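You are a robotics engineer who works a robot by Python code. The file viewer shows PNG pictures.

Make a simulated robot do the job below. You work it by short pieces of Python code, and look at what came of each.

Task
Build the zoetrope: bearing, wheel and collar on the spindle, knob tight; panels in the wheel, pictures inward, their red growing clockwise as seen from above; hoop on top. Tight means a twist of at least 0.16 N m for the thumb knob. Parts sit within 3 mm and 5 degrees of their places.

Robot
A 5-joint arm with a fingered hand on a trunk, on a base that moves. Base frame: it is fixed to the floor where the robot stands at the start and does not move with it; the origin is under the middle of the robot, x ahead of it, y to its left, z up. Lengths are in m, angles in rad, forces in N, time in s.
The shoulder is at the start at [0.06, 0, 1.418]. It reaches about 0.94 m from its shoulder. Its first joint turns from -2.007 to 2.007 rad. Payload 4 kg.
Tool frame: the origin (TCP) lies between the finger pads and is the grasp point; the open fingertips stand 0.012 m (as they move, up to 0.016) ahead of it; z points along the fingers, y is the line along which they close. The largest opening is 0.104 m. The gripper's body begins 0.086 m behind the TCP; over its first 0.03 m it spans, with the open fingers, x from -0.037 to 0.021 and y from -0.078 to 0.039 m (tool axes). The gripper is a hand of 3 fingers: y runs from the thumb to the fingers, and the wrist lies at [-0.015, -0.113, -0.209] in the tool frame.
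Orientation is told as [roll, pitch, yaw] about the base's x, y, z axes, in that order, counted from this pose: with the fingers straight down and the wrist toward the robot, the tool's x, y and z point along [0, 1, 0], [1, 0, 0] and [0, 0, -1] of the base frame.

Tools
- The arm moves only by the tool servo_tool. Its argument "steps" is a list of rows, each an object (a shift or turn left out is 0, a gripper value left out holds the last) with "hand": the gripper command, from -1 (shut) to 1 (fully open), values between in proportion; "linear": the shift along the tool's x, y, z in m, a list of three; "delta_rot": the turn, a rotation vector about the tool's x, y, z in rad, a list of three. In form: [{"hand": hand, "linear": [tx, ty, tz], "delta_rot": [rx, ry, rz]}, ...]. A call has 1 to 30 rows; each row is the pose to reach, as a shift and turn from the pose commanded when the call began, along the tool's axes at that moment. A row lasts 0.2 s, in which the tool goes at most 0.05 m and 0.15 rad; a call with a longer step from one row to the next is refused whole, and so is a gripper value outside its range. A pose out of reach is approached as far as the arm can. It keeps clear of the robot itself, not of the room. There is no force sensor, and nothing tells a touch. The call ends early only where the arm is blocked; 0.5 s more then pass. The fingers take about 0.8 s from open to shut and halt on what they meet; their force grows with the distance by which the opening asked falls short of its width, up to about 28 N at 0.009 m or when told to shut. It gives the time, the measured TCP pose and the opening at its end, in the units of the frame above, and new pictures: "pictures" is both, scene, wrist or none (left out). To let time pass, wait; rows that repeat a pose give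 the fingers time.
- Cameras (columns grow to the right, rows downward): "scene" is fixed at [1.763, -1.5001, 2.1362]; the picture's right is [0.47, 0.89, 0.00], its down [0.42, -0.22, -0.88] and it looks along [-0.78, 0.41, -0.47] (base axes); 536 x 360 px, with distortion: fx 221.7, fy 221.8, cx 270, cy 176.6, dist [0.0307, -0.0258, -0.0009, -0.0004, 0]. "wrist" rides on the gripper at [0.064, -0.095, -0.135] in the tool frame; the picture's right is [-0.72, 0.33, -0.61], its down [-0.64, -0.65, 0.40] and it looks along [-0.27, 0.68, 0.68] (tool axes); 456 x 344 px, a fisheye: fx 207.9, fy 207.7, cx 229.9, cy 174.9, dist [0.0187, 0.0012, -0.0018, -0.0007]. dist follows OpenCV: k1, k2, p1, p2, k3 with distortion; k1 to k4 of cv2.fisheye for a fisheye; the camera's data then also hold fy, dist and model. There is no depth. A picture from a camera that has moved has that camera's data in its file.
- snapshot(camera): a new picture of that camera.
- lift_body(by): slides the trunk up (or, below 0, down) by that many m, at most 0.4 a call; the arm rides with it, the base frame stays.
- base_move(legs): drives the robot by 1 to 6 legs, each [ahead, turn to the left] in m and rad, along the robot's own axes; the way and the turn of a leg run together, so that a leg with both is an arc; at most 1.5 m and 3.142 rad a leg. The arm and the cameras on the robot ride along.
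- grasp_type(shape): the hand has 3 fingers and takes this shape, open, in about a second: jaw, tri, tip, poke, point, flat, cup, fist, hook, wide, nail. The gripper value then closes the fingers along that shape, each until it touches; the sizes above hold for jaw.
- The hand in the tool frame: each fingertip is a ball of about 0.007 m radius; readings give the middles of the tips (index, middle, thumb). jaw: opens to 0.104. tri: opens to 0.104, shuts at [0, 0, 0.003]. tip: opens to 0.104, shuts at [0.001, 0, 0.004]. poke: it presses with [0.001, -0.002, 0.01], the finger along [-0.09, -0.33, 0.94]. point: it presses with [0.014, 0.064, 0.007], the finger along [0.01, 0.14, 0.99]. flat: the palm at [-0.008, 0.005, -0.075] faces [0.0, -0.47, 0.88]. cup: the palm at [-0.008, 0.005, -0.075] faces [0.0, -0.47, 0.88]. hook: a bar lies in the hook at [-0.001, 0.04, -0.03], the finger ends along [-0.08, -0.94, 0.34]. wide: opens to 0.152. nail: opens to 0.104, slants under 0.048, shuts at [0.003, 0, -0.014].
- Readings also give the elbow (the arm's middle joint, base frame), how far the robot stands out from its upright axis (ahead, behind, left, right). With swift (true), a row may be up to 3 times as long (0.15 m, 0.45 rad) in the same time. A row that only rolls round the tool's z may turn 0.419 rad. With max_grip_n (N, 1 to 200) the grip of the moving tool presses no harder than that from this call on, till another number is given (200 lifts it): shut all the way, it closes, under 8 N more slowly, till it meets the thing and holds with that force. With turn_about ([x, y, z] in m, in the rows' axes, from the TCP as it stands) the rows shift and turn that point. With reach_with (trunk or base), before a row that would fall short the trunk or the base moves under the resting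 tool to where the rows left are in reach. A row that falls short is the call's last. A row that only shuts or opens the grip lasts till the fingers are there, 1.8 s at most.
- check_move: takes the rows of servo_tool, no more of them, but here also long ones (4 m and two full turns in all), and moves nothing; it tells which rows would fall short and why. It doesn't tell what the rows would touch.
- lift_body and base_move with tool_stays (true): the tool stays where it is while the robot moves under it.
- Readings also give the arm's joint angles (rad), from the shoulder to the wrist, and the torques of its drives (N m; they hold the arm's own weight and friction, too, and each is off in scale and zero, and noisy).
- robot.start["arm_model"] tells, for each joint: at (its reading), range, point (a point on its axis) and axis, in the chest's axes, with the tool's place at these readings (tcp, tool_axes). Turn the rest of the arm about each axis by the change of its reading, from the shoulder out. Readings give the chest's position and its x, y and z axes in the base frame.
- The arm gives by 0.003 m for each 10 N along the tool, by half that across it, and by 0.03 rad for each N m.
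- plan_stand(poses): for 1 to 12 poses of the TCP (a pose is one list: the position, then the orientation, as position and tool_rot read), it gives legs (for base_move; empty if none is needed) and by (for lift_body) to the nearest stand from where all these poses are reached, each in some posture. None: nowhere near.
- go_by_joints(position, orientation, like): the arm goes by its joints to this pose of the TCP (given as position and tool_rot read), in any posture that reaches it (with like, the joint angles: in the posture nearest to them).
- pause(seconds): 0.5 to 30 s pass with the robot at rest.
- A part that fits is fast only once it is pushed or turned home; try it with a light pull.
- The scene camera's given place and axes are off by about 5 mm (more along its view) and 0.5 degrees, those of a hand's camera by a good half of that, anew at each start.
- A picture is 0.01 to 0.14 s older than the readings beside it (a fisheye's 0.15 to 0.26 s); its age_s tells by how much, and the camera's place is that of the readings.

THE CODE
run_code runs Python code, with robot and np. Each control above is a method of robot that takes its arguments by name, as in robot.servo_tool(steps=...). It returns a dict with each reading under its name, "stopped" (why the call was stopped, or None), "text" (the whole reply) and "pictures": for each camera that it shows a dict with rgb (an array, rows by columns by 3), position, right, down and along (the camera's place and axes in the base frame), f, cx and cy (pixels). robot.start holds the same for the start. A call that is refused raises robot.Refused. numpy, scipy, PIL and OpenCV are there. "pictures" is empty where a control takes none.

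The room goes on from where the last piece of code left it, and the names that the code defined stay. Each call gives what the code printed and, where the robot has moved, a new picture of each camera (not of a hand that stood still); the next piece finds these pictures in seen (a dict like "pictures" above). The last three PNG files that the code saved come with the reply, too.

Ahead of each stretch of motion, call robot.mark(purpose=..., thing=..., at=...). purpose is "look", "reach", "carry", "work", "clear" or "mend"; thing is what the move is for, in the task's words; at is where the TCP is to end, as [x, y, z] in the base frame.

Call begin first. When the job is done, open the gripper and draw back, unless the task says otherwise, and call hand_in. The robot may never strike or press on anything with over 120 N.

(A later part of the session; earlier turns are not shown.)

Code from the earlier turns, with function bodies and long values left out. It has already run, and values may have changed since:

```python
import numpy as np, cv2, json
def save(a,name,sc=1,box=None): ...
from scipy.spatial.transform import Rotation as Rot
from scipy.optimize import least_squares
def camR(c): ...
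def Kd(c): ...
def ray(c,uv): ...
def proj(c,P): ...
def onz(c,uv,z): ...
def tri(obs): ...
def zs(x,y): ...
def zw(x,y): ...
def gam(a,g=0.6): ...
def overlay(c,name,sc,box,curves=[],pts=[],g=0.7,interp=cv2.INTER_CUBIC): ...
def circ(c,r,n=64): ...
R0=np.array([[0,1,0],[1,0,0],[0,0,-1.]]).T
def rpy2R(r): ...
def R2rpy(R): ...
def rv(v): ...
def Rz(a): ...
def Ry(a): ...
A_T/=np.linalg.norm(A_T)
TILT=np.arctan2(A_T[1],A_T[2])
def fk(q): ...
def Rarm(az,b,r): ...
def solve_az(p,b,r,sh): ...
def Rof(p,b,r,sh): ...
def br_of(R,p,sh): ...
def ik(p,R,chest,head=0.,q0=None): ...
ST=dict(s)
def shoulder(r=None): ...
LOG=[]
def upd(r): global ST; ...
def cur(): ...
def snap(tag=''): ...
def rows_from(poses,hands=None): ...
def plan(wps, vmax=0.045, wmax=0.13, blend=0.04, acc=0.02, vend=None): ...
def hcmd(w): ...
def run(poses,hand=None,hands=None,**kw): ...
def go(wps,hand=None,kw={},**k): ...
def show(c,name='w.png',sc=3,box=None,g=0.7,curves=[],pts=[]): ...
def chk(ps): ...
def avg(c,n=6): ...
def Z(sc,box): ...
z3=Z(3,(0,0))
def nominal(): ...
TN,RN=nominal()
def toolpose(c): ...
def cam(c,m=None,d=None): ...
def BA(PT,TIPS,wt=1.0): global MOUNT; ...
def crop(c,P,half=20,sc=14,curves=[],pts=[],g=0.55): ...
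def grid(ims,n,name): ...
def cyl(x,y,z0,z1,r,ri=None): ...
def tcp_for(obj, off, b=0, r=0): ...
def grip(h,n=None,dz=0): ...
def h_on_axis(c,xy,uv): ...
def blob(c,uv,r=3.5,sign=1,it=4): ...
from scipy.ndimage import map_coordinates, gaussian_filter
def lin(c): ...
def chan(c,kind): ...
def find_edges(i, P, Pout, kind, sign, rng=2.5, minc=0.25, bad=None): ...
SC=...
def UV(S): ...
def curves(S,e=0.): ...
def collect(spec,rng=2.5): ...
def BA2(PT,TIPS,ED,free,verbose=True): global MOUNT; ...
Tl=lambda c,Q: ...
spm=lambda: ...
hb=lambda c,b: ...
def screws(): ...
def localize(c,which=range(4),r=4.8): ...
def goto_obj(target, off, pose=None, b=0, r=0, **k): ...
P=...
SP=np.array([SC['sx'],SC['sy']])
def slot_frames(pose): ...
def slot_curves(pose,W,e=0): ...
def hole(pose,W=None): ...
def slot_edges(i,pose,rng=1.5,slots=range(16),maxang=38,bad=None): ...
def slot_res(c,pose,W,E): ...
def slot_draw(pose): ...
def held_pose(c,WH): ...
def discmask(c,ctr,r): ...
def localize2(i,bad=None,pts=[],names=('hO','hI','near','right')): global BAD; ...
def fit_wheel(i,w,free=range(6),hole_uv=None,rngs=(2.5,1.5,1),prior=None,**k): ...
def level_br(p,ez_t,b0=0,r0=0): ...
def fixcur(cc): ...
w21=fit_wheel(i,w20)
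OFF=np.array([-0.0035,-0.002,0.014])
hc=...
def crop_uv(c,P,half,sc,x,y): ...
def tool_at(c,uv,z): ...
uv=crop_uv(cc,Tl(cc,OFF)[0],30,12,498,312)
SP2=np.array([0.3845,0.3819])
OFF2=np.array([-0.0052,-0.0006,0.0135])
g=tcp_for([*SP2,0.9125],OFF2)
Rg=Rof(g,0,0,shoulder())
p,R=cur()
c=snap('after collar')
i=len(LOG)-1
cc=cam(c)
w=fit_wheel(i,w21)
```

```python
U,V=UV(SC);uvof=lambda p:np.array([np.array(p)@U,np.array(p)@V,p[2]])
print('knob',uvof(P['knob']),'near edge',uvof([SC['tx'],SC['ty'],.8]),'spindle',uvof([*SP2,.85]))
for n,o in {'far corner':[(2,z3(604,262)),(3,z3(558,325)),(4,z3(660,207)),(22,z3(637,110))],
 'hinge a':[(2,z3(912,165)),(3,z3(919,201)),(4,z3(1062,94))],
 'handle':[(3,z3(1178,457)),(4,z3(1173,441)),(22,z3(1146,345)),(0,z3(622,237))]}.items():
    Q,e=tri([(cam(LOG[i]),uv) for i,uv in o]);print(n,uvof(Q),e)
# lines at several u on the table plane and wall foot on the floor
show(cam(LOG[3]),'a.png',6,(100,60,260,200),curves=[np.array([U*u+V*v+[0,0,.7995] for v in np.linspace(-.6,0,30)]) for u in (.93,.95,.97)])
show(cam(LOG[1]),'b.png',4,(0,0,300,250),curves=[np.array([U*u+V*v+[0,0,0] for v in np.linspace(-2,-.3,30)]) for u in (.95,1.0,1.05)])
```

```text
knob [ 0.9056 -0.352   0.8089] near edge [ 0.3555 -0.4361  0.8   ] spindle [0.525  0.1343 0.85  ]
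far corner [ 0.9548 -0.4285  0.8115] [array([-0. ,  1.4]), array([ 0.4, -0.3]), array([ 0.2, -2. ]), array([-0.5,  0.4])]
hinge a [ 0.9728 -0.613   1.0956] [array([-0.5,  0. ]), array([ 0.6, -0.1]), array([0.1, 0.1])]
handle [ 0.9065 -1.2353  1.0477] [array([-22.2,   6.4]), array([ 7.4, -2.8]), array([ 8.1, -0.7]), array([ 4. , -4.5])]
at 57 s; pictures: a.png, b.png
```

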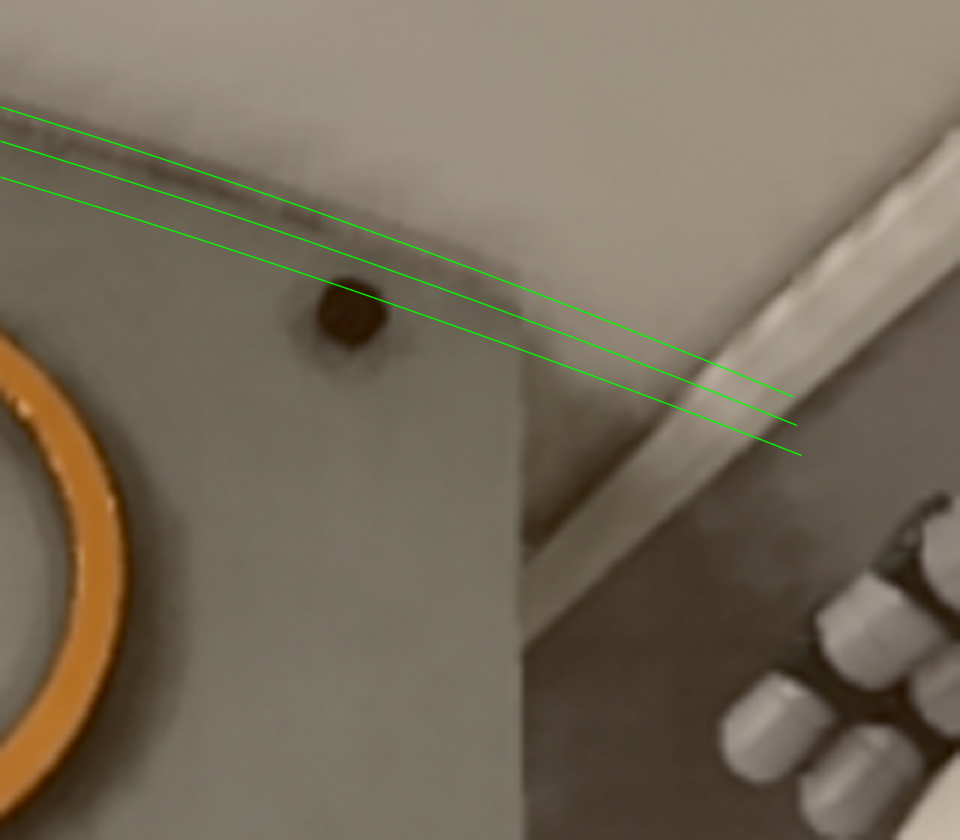

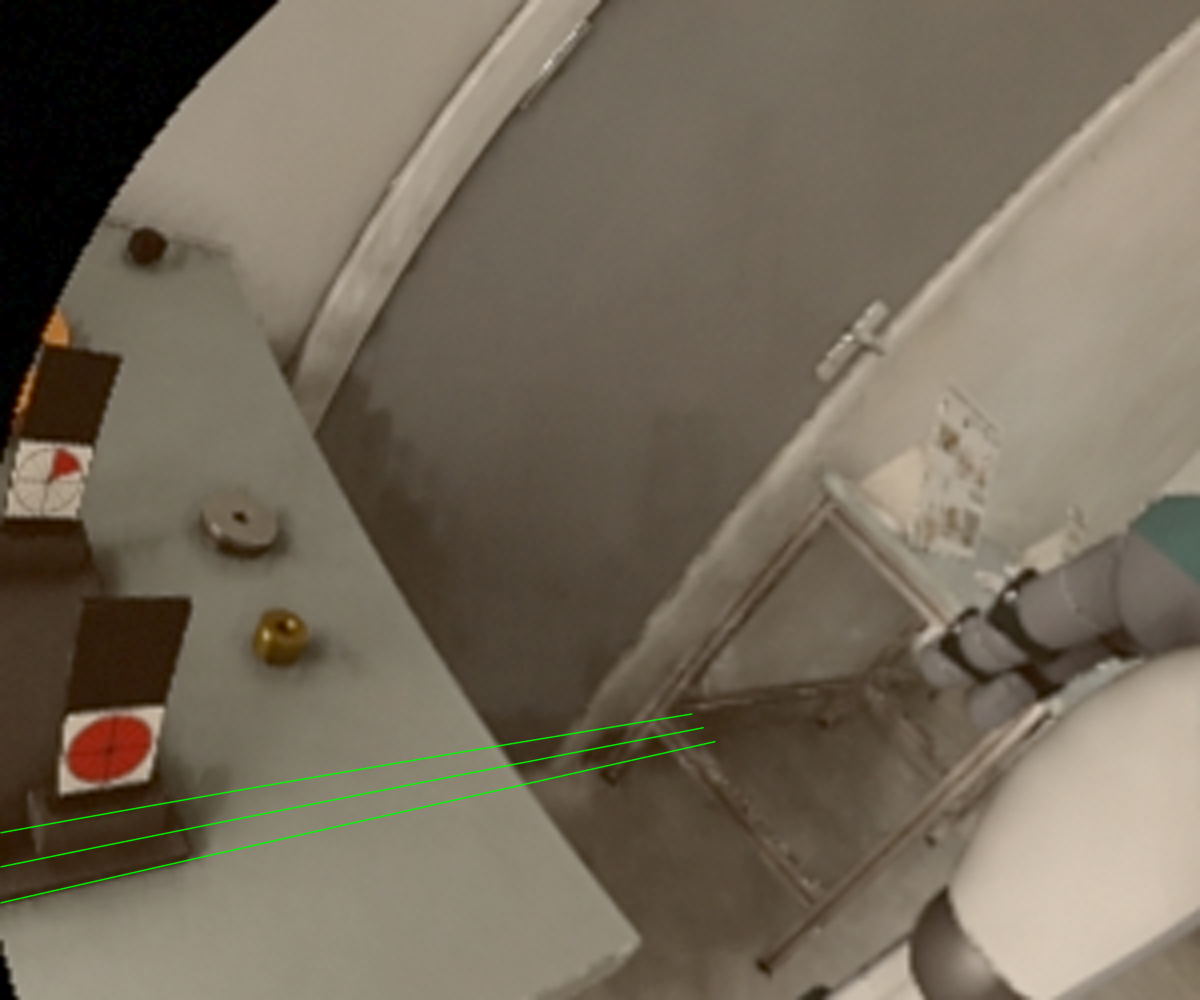

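```python
cc=cam(LOG[26]);show(cc,'a.png',8,(190,110,330,260))
def tool_onx(c,uv,x):
    v=c['R'].T@ray(c,uv);o=c['R'].T@(c['position']-c['p']);return o+v*(x-o[0])/v[0]
for uv in [(231,172),(246,157),(262,144),(283,131),(296,124)]: print(uv,tool_onx(cc,uv,0.008),tool_onx(cc,uv,0.014))
for cz in (1.258,1.2,1.16,1.13):
    ch=np.array([.13,0,cz]);sh=ch+[.06,0,0]
    for p in ([.959,.156,.818],[.94,.152,.87],[.94,.152,.97],[.385,.382,.93],[.385,.382,.98]):
        q,e=ik(p,Rof(p,0,0,sh),ch);print(cz,p,q,round(e,4))
```

```text
(231, 172) [0.008  0.0449 0.0008] [ 0.014   0.0292 -0.0142]
(246, 157) [ 0.008   0.0563 -0.0167] [ 0.014   0.0393 -0.0298]
(262, 144) [ 0.008   0.061  -0.0371] [ 0.014   0.0435 -0.048 ]
(283, 131) [ 0.008   0.0578 -0.0634] [ 0.014   0.0406 -0.0714]
(296, 124) [ 0.008  0.054 -0.078] [ 0.014   0.0373 -0.0844]
1.258 [0.959, 0.156, 0.818] [-0.1807  1.7994  0.      0.2148  0.      0.4532  0.0014] 0.0092
1.258 [0.94, 0.152, 0.87] [-0.1802  1.4704  0.      0.7205  0.      0.3047 -0.    ] 0.0
1.258 [0.94, 0.152, 0.97] [-0.1802  1.2268  0.      0.9084  0.      0.3605 -0.    ] 0.0
1.258 [0.385, 0.382, 0.93] [-1.0635  0.7146  0.      2.35    0.     -0.5689  0.    ] 0.0
1.258 [0.385, 0.382, 0.98] [-1.0635  0.5436  0.      2.3963  0.     -0.4443  0.    ] 0.0
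1.2 [0.959, 0.156, 0.818] [-0.1808  1.5913  0.      0.4533  0.      0.4511 -0.    ] 0.0
1.2 [0.94, 0.152, 0.87] [-0.1802  1.3183  0.      0.8526  0.      0.3248 -0.    ] 0.0
1.2 [0.94, 0.152, 0.97] [-0.1802  1.1197  0.      0.9448  0.      0.4312 -0.    ] 0.0
1.2 [0.385, 0.382, 0.93] [-1.0635  0.5164  0.      2.4015  0.     -0.4223  0.    ] 0.0
1.2 [0.385, 0.382, 0.98] [-1.0635  0.3501  0.      2.4197  0.     -0.2741  0.    ] 0.0
1.16 [0.959, 0.156, 0.818] [-0.1808  1.4526  0.      0.6138  0.      0.4293 -0.    ] 0.0
1.16 [0.94, 0.152, 0.87] [-0.1802  1.2309  0.      0.9063  0.      0.3585 -0.    ] 0.0
1.16 [0.94, 0.152, 0.97] [-0.1802  1.0581  0.      0.9452  0.      0.4923 -0.    ] 0.0
1.16 [0.385, 0.382, 0.93] [-1.0635  0.3826  0.      2.4181  0.     -0.305   0.    ] 0.0
1.16 [0.385, 0.382, 0.98] [-1.0635  0.2255  0.      2.416   0.     -0.1458  0.    ] 0.0
1.13 [0.959, 0.156, 0.818] [-0.1808  1.3738  0.      0.6829  0.      0.4389 -0.    ] 0.0
1.13 [0.94, 0.152, 0.87] [-0.1802  1.1725  0.      0.9314  0.      0.3918 -0.    ] 0.0
1.13 [0.94, 0.152, 0.97] [-0.1802  1.0188  0.      0.9325  0.      0.5444 -0.    ] 0.0
1.13 [0.385, 0.382, 0.93] [-1.0635  0.2865  0.      2.4199  0.     -0.2107  0.    ] 0.0
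1.13 [0.385, 0.382, 0.98] [-1.0635  0.1396  0.      2.4026  0.     -0.0465  0.    ] 0.0
at 57 s; pictures: a.png
```

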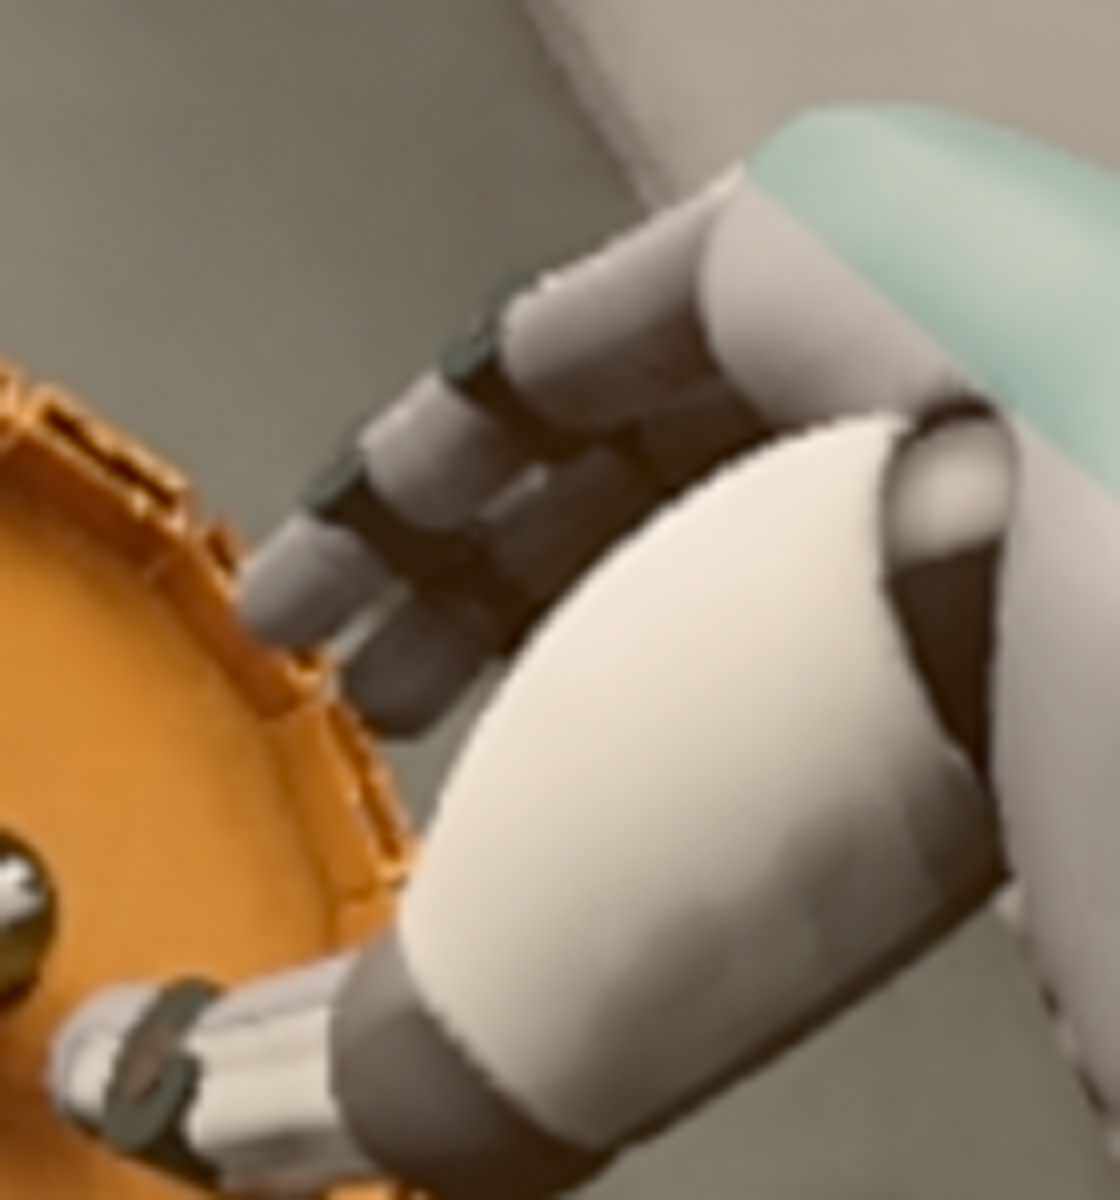

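```python
robot.mark(purpose='reach',thing='thumb knob',at=[0.959,0.158,0.818])
ps=plan([([0.60,0.31,0.965],0,0),([0.938,0.156,0.94],0,0)],blend=0.1)
if chk(ps):
    run(ps);upd(robot.lift_body(by=-0.07));c=snap('over knob');avg(c,8);i=len(LOG)-1
    localize2(i);cc=cam(c);show(cc,'a.png')
    grid([crop(cc,P['knob'],24,16,g=0.4),crop(cc,P['knob'],24,16,cyl(*P['knob'][:2],.8075,.8175,.015),g=0.4)],2,'b.png')
```

```text
at [0.9412 0.1592 0.9394] err mm [ 3.2  3.2 -0.6] rot err [0.    0.    0.002] grip 0.0457 t 60.3
pic 27 over knob [0.9397 0.1584 0.8689] [ 0.    -0.001  0.186] 0.0457
frame diff 0.8764874881000952
loc [ 0.002   0.0002  0.0001  0.0005 -0.0012 -0.0049] cost 12.53 [('hO', 39), ('hI', 32), ('right', 20)]
at 62 s; pictures: scene, wrist, a.png, b.png
```

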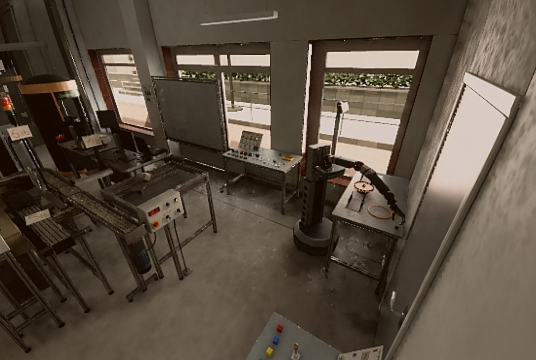

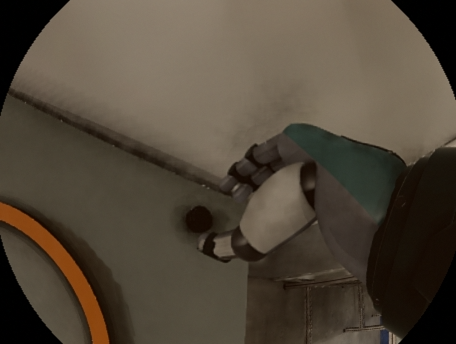

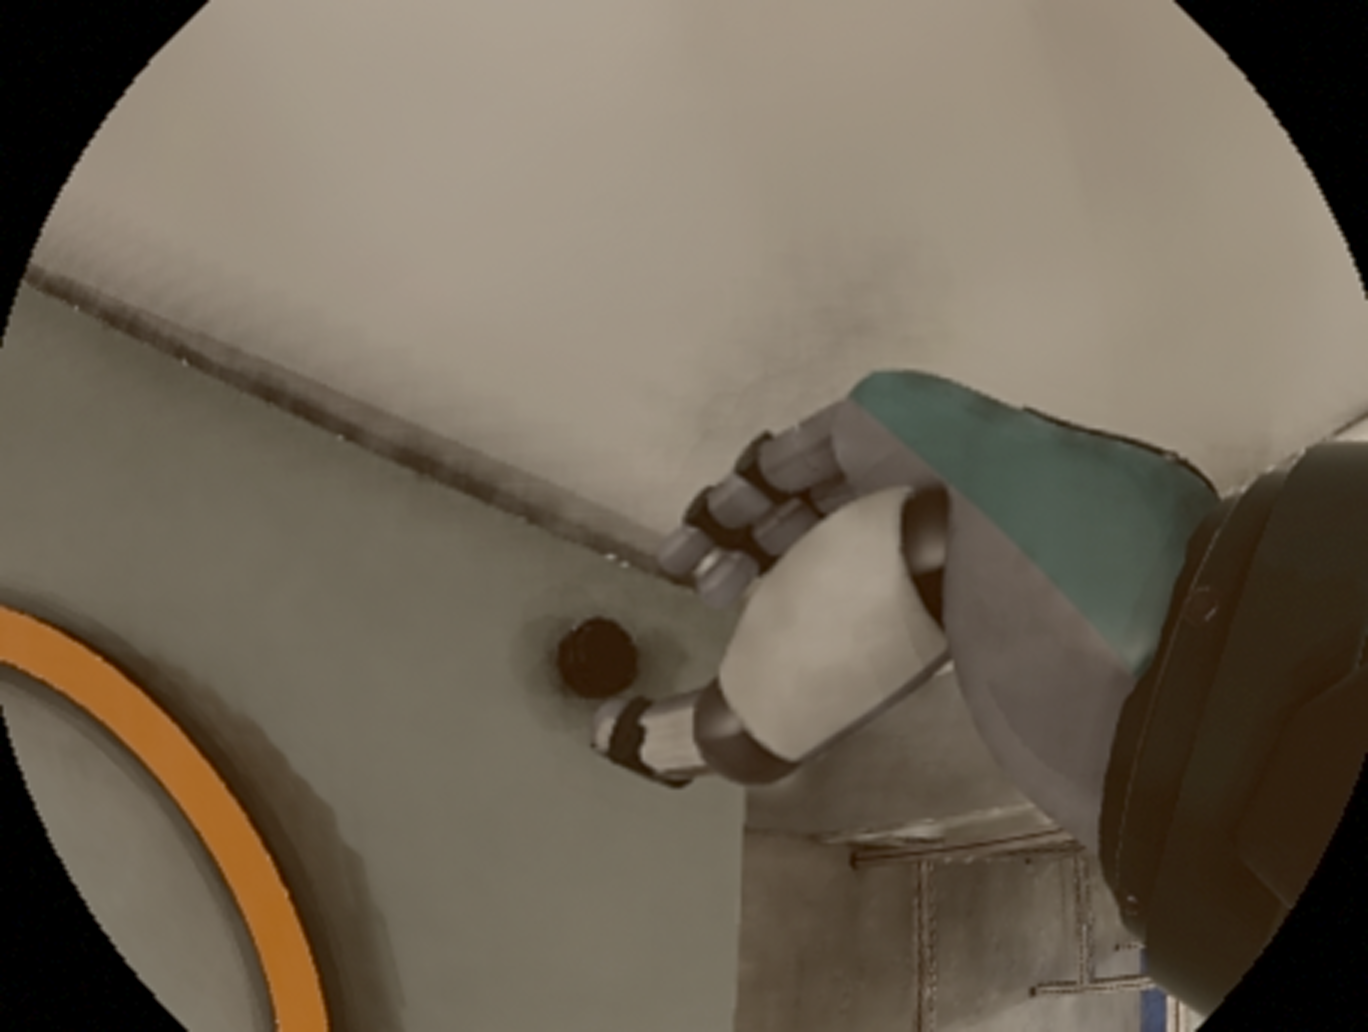

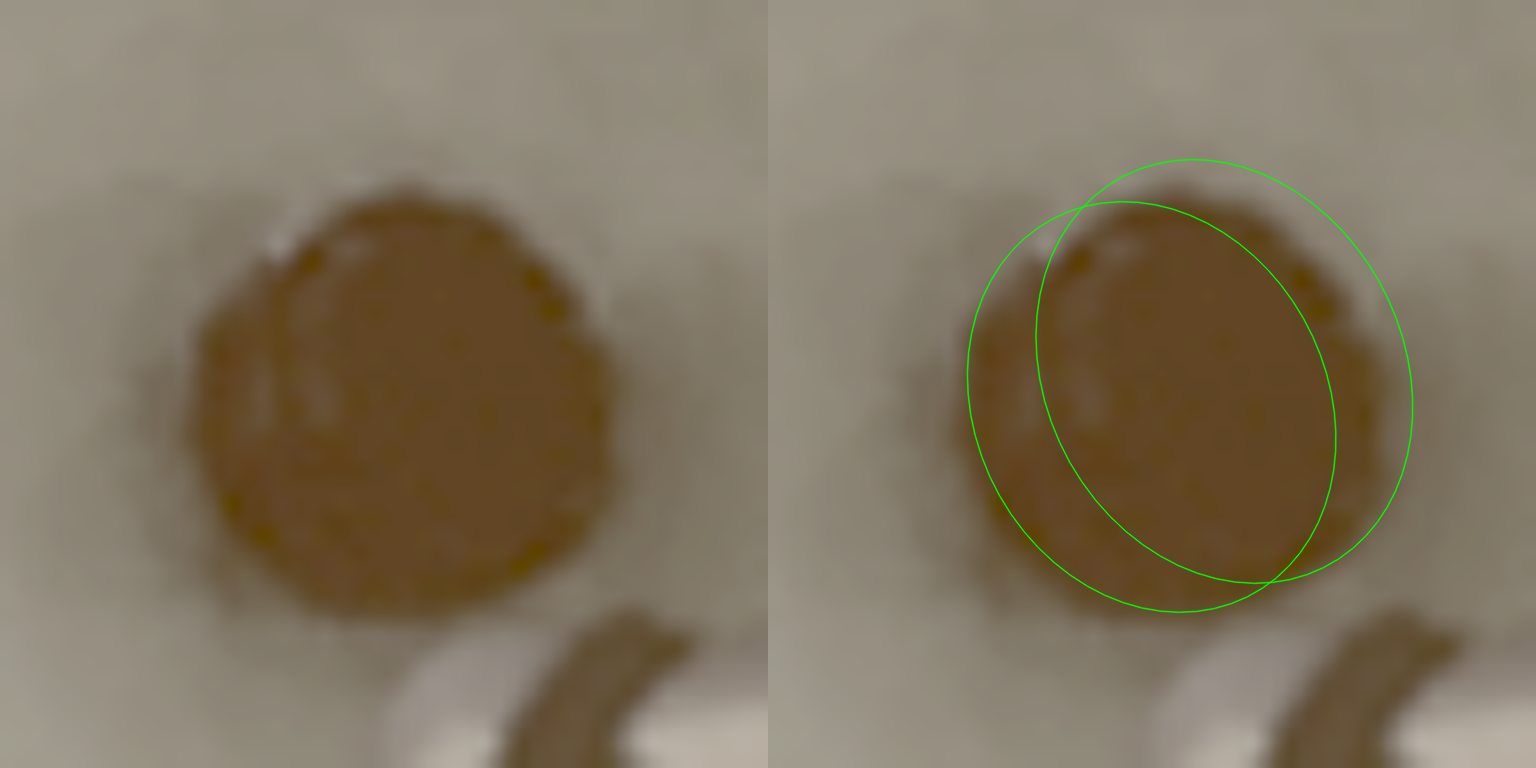

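```python
def knob_cov(c,x,box,ss=4):
    kx,ky,R,z0,z1,r=x;m=np.zeros(((box[3]-box[1])*ss,(box[2]-box[0])*ss),np.float32);Y,X=np.mgrid[:m.shape[0],:m.shape[1]]
    from scipy.spatial import ConvexHull
    G=np.c_[(X.ravel()+.5)/ss-.5+box[0],(Y.ravel()+.5)/ss-.5+box[1]];best=np.full(len(G),9.)
    for rr,a,b_ in((R,z0,z1),(r,.7995,z0)):
        h=ConvexHull(proj(c,np.vstack([circ([kx,ky,a],rr,24)[:-1],circ([kx,ky,b_],rr,24)[:-1]])));best=np.minimum(best,(G@h.equations[:,:2].T+h.equations[:,2]).max(1))
    m=np.clip(.5-best*ss,0,1).reshape(m.shape);m=gaussian_filter(m,.55*ss)
    return m.reshape(m.shape[0]//ss,ss,-1,ss).mean((1,3))
ids=[1,3,4,5,22,23,27];bx={}
for i in ids:
    u=np.round(proj(cam(LOG[i]),P['knob'])).astype(int);h=16 if i==27 else 11;bx[i]=(u[0]-h,u[1]-h,u[0]+h,u[1]+h)
def f(x,ret=False):
    r=[];ims=[]
    for n,i in enumerate(ids):
        b_=bx[i];c=cam(LOG[i]);c['cx']=c['cx']+x[6+2*n];c['cy']=c['cy']+x[7+2*n];cov=knob_cov(c,x[:6],b_);im=chan(LOG[i],'lum')[b_[1]:b_[3],b_[0]:b_[2]]
        Y,X=np.mgrid[:cov.shape[0],:cov.shape[1]]/10.;near=cv2.dilate((cov>.5).astype(np.uint8),np.ones((5,5)))>0
        A=np.stack([cov,1-cov,(1-cov)*X,(1-cov)*Y,(1-cov)*X*Y,(1-cov)*X*X,(1-cov)*Y*Y],-1).reshape(-1,7);wt=np.where(MK[i],1,0).ravel()
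        k=np.linalg.lstsq(A*wt[:,None],im.ravel()*wt,rcond=None)[0];r.append((A@k-im.ravel())*wt/im.mean()/.1)
    return np.r_[np.concatenate(r),x[6:]/.3]
x0=np.r_[.959,.1557,.014,.805,.816,.008,np.zeros(14)]
MK={i:cv2.dilate((knob_cov(cam(LOG[i]),x0[:6],bx[i])>.5).astype(np.uint8),np.ones((5,5)))>0 for i in ids}
o=least_squares(f,x0,x_scale=np.r_[[.001]*6,[.3]*14],diff_step=None,max_nfev=20,loss='soft_l1');print(o.x,o.cost)
kx,ky,KR,kz0,kz1,kr=o.x[:6]
grid([crop(cam(LOG[i]),P['knob'],12 if i!=27 else 18,27 if i!=27 else 18,cyl(kx,ky,kz0,kz1,KR)+[circ([kx,ky,.7995],kr)],g=.45) for i in (1,4,5,22,23,27)],3,'b.png')
```

```text
[ 0.9573  0.156   0.0146  0.8063  0.8184  0.0088 -0.0278 -0.1584 -0.073  -0.0601  0.2302 -0.1983  0.1291 -0.03    0.0748 -0.0805  0.0097 -0.2056 -0.1061
  0.7312] 1062.3899417630807
at 62 s; pictures: b.png
```

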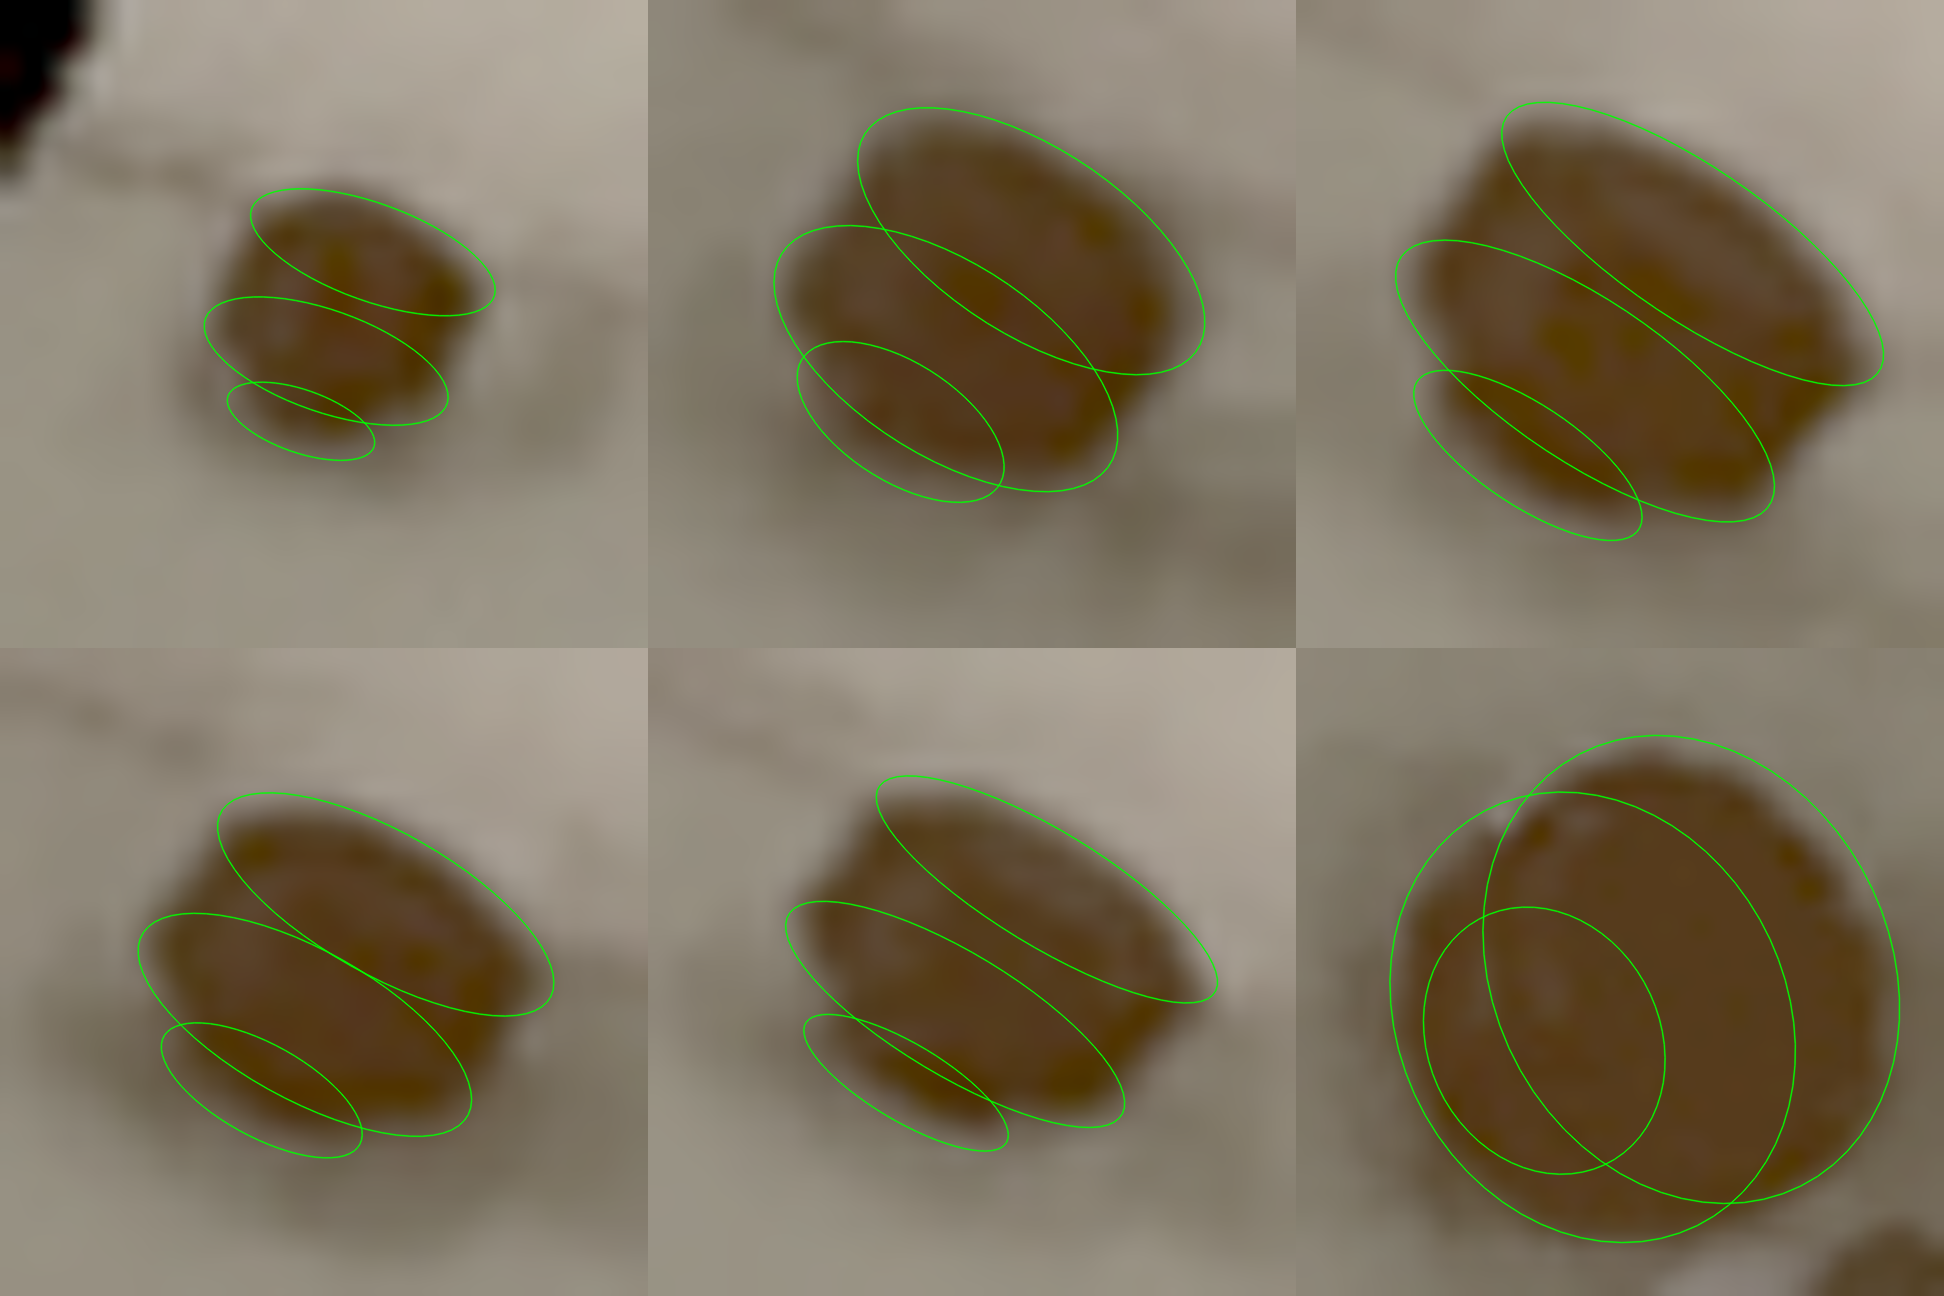

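```python
r=upd(robot.grasp_type(shape='tip'));print(r['text'])
c=snap('tip shape');avg(c,3);show(cam(c),'a.png',5,(150,90,400,320))
```

```text
clock: 62.6
position: [0.9397, 0.1584, 0.8684]
tool_rot: [0.0, -0.001, 0.186]
grip_width: 0.0939
shape: tip
fingertips: [[-0.0001, 0.0592, 0.0021], [-0.0091, -0.0041, -0.0433], [0.0008, -0.059, 0.0017]]
joint angles: [-0.188, 1.304, 0.0, 0.853, 0.0, 0.337, 0.003]
joint torques: [0.71, -26.17, 0.24, -8.45, -0.03, -0.64, 0.24]
elbow: [0.5227, 0.0606, 1.2434]
trunk travel left (down, up): [-0.701, 0.289]
robot x, y, heading: [0.1284, -0.0025, -0.001]
stands out: [0.878, 0.286, 0.326, 0.326]
chest position: [0.1294, 0.0, 1.189]
chest axes: [[1.0, 0.0, -0.0001], [0.0, 1.0, -0.0001], [0.0001, 0.0001, 1.0]]
pic 28 tip shape [0.9397 0.1584 0.8684] [ 0.    -0.001  0.186] 0.0939
frame diff 1.4800719094247246
at 63 s; pictures: scene, wrist, a.png
```

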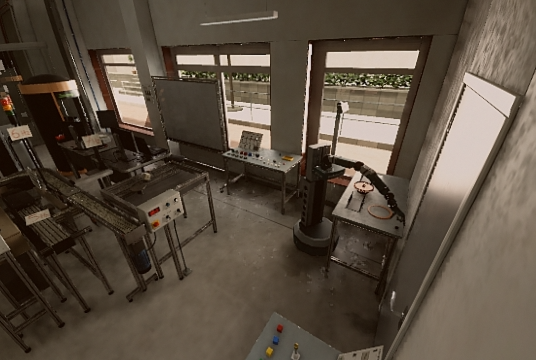

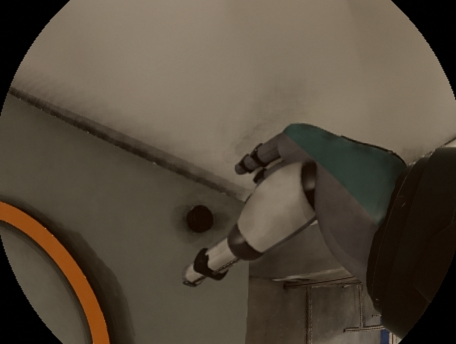

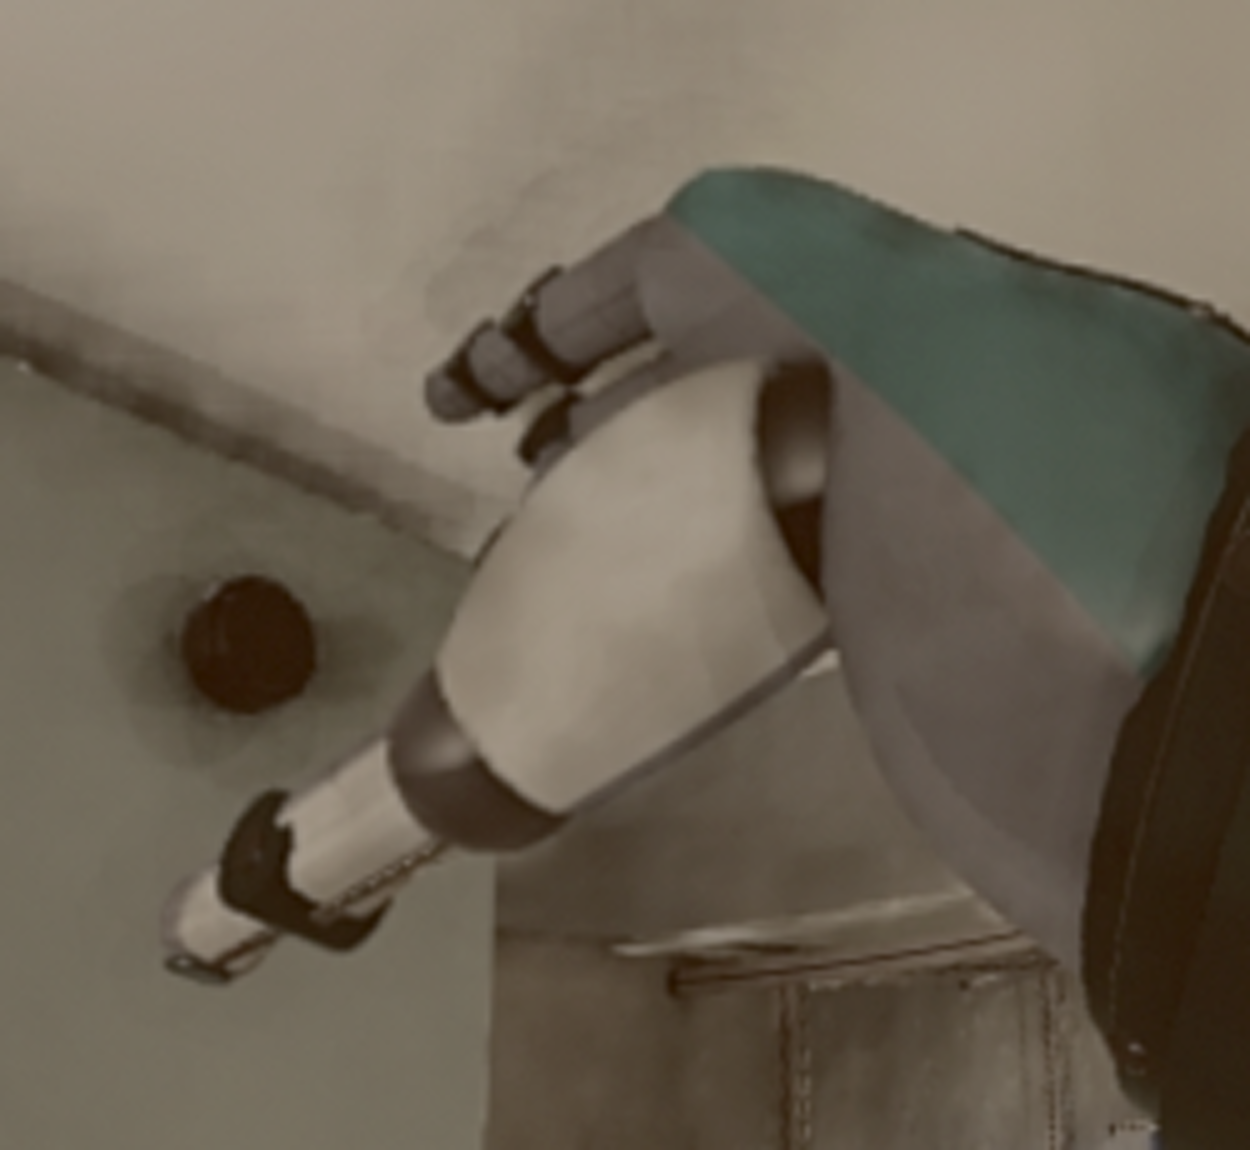

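```python
def br_phi(phi,delta=0.):
    # pinch line level (or dipped by delta), hand swung by phi about it; gives b, r and the yaw psi against the arm plane
    M=Ry(delta)@R0@rv([0,-phi,0]);a=M@A_T;psi=-np.arctan2(a[1],a[0]);R=Rz(psi)@M;a=R@A_T
    b=TILT-np.arctan2(a[0],-a[2]);r=float(Rot.from_matrix((Ry(b)@R0).T@R).as_rotvec()@A_T);return b,r,psi
for ph in (-40,-20,0,20,40): print(ph,np.round(br_phi(np.radians(ph)),3))
def knob_fit(i,x0,free=(0,1),h=18,mask=None):
    c=cam(LOG[i]);x0=np.array(x0,float);free=list(free);u=np.round(proj(c,[x0[0],x0[1],x0[3]])).astype(int);b_=(u[0]-h,u[1]-h,u[0]+h,u[1]+h)
    im=chan(LOG[i],'lum')[b_[1]:b_[3],b_[0]:b_[2]];Y,X=np.mgrid[:2*h,:2*h]/10.
    for it in range(2):
        wt=(cv2.dilate((knob_cov(c,x0,b_)>.5).astype(np.uint8),np.ones((5,5)))>0)
        if mask is not None: wt&=~mask[b_[1]:b_[3],b_[0]:b_[2]]
        wt=wt.ravel()*1.
        def f(x):
            a=x0.copy();a[free]=x;cov=knob_cov(c,a,b_);A=np.stack([cov,1-cov,(1-cov)*X,(1-cov)*Y,(1-cov)*X*Y,(1-cov)*X*X,(1-cov)*Y*Y],-1).reshape(-1,7)
            k=np.linalg.lstsq(A*wt[:,None],im.ravel()*wt,rcond=None)[0];return (A@k-im.ravel())*wt/im.mean()/.1
        x0[free]=least_squares(f,x0[free],x_scale=.001,loss='soft_l1').x
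    return x0
KN=knob_fit(28,[kx,ky,KR,kz0,kz1,kr]);print(KN)
PH=np.radians(40);b,r,psi=br_phi(PH)
cc=cam(LOG[28]);fixcur(cc)
KOFF=np.array([0.0003,0,0.003])
g=tcp_for([KN[0],KN[1],0.8125],KOFF,b,r);print(g,Rof(g,b,r,shoulder()),psi)
ps=plan([(g+[-0.004,0,0.035],b,r),(g,b,r)],vmax=0.03,wmax=0.14,blend=0.02,vend=0.005);print(len(ps),chk(ps))
for p_,R_ in ps: print(p_,'finger u',round(float((p_+R_@[0.006,0.05,-0.04])@U),3),'cam z',round(float((p_+R_@TN)[2]),3))
```

```text
-40 [-0.267  0.949 -0.706]
-20 [-0.076  0.544 -0.426]
0 [ 0.  0. -0.]
20 [-0.076 -0.544  0.426]
40 [-0.267 -0.949  0.706]
[0.9552 0.1552 0.0146 0.8063 0.8184 0.0088]
[0.9539 0.1562 0.815 ] [[-0.6155  0.5953  0.5165]
 [ 0.456   0.8035 -0.3826]
 [-0.6428  0.     -0.766 ]] 0.7062298234853661
10 True
[0.9411 0.158  0.8672] finger u 0.941 cam z 0.998
[0.9423 0.1577 0.8647] finger u 0.942 cam z 0.986
[0.9436 0.1574 0.8622] finger u 0.942 cam z 0.974
[0.9449 0.1572 0.8598] finger u 0.941 cam z 0.962
[0.9462 0.1569 0.8573] finger u 0.939 cam z 0.949
[0.9474 0.1567 0.8548] finger u 0.937 cam z 0.936
[0.9487 0.1564 0.8523] finger u 0.935 cam z 0.924
[0.951  0.1562 0.8402] finger u 0.933 cam z 0.902
[0.9533 0.1562 0.8198] finger u 0.935 cam z 0.882
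[0.9539 0.1562 0.815 ] finger u 0.936 cam z 0.877
at 65 s; pictures: scene, wrist
```

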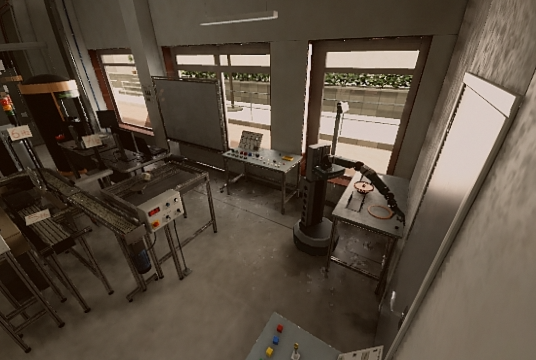

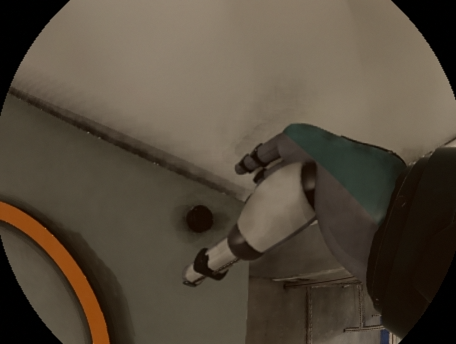

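```python
run(ps,hand=hcmd(0.046))
c=snap('at knob');avg(c,4);i=len(LOG)-1;cc=cam(c);print(ST['fingertips'])
show(cc,'a.png',8,(160,150,300,290),g=.5,curves=cyl(*KN[:2],KN[3],KN[4],KN[2])+[circ([*KN[:2],.7995],KN[5])],pts=Tl(cc,c['tips']))
```

```text
at [0.9533 0.1567 0.8143] err mm [-0.6  0.5 -0.7] rot err [0.001 0.002 0.001] grip 0.0458 t 69.8
pic 29 at knob [0.9533 0.1567 0.8143] [-0.696  0.     0.934] 0.0458
frame diff 7.441754215966272
[[-0.0003, 0.0303, 0.0047], [-0.0095, -0.0036, -0.0468], [-0.0004, -0.0308, 0.0031]]
at 70 s; pictures: scene, wrist, a.png
```

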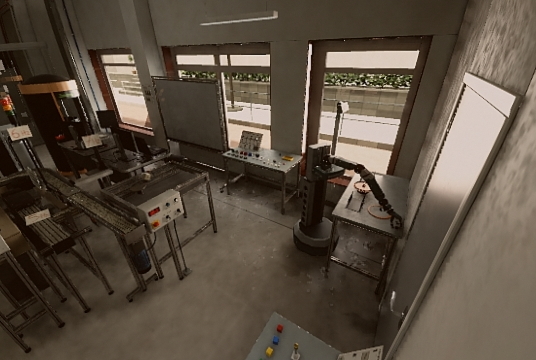

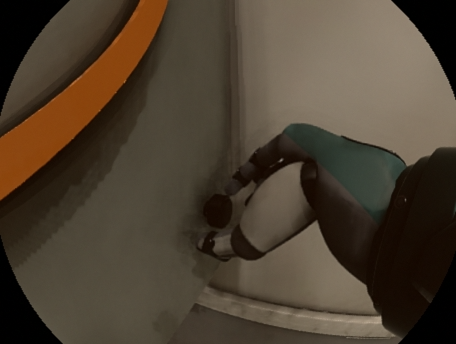

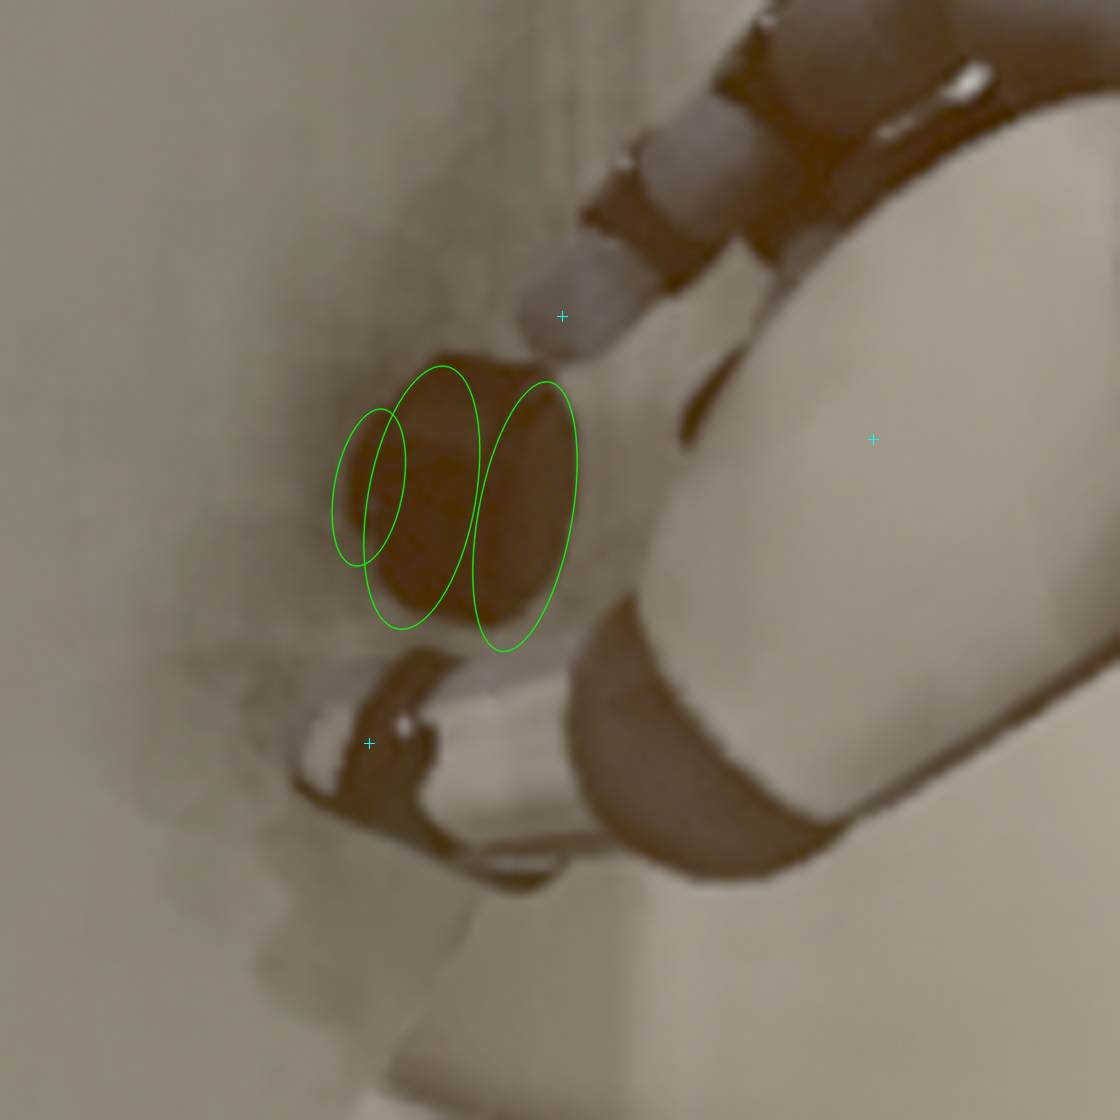

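```python
def ctr_px(i,K): return proj(cam(LOG[i]),[K[0],K[1],.812])
K29=knob_fit(29,[KN[0]+.002,KN[1],.0142,.8068,.8178,.008],h=24);print(K29)
K28=knob_fit(28,[KN[0],KN[1],.0142,.8068,.8178,.008]);K27=knob_fit(27,[KN[0],KN[1],.0142,.8068,.8178,.008]);print(K28,K27)
Q,e=tri([(cam(LOG[i]),ctr_px(i,K)) for i,K in((29,K29),(28,K28),(27,K27))]);print(Q,e,cc['R'].T@(Q-cc['p']))
Q,e=tri([(cam(LOG[i]),ctr_px(i,K)) for i,K in((29,K29),(28,K28))]);print(Q,e,cc['R'].T@(Q-cc['p']))
```

```text
[0.956  0.1573 0.0142 0.8068 0.8178 0.008 ]
[0.9557 0.1553 0.0142 0.8068 0.8178 0.008 ] [0.9568 0.1557 0.0142 0.8068 0.8178 0.008 ]
[0.9558 0.1562 0.8125] [array([0.2, 1.3]), array([-0.3, -0.7]), array([-0.6,  0.2])] [0.0001 0.0007 0.0028]
[0.955  0.1564 0.8127] [array([0.2, 1.1]), array([-0.7, -0.5])] [0.0005 0.0004 0.0021]
at 70 s; pictures: none, as the robot has not moved
```

```python
r_=upd(robot.servo_tool(steps=[{'linear':[0,0.001,0],'hand':hcmd(0.036)},{'linear':[0,0.001,0],'hand':-1}],max_grip_n=14));print(ST['grip_width'],ST['fingertips'])
c=snap('knob gripped');avg(c,4);cc=cam(c);print(ST['fingertips'],ST['joint torques'])
show(cc,'a.png',8,(160,150,300,290),g=.5,pts=Tl(cc,c['tips']))
```

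```text
0.028 [[0.0, 0.018, 0.003], [-0.009, -0.0038, -0.0511], [0.0013, -0.0207, 0.0017]]
pic 30 knob gripped [0.9528 0.158  0.8148] [-0.696  0.002  0.934] 0.028
frame diff 3.0643869849041208
[[0.0, 0.018, 0.003], [-0.009, -0.0038, -0.0511], [0.0013, -0.0207, 0.0017]] [0.38, -26.24, 0.17, -7.71, -0.05, -0.81, 0.23]
at 71 s; pictures: scene, wrist, a.png
```

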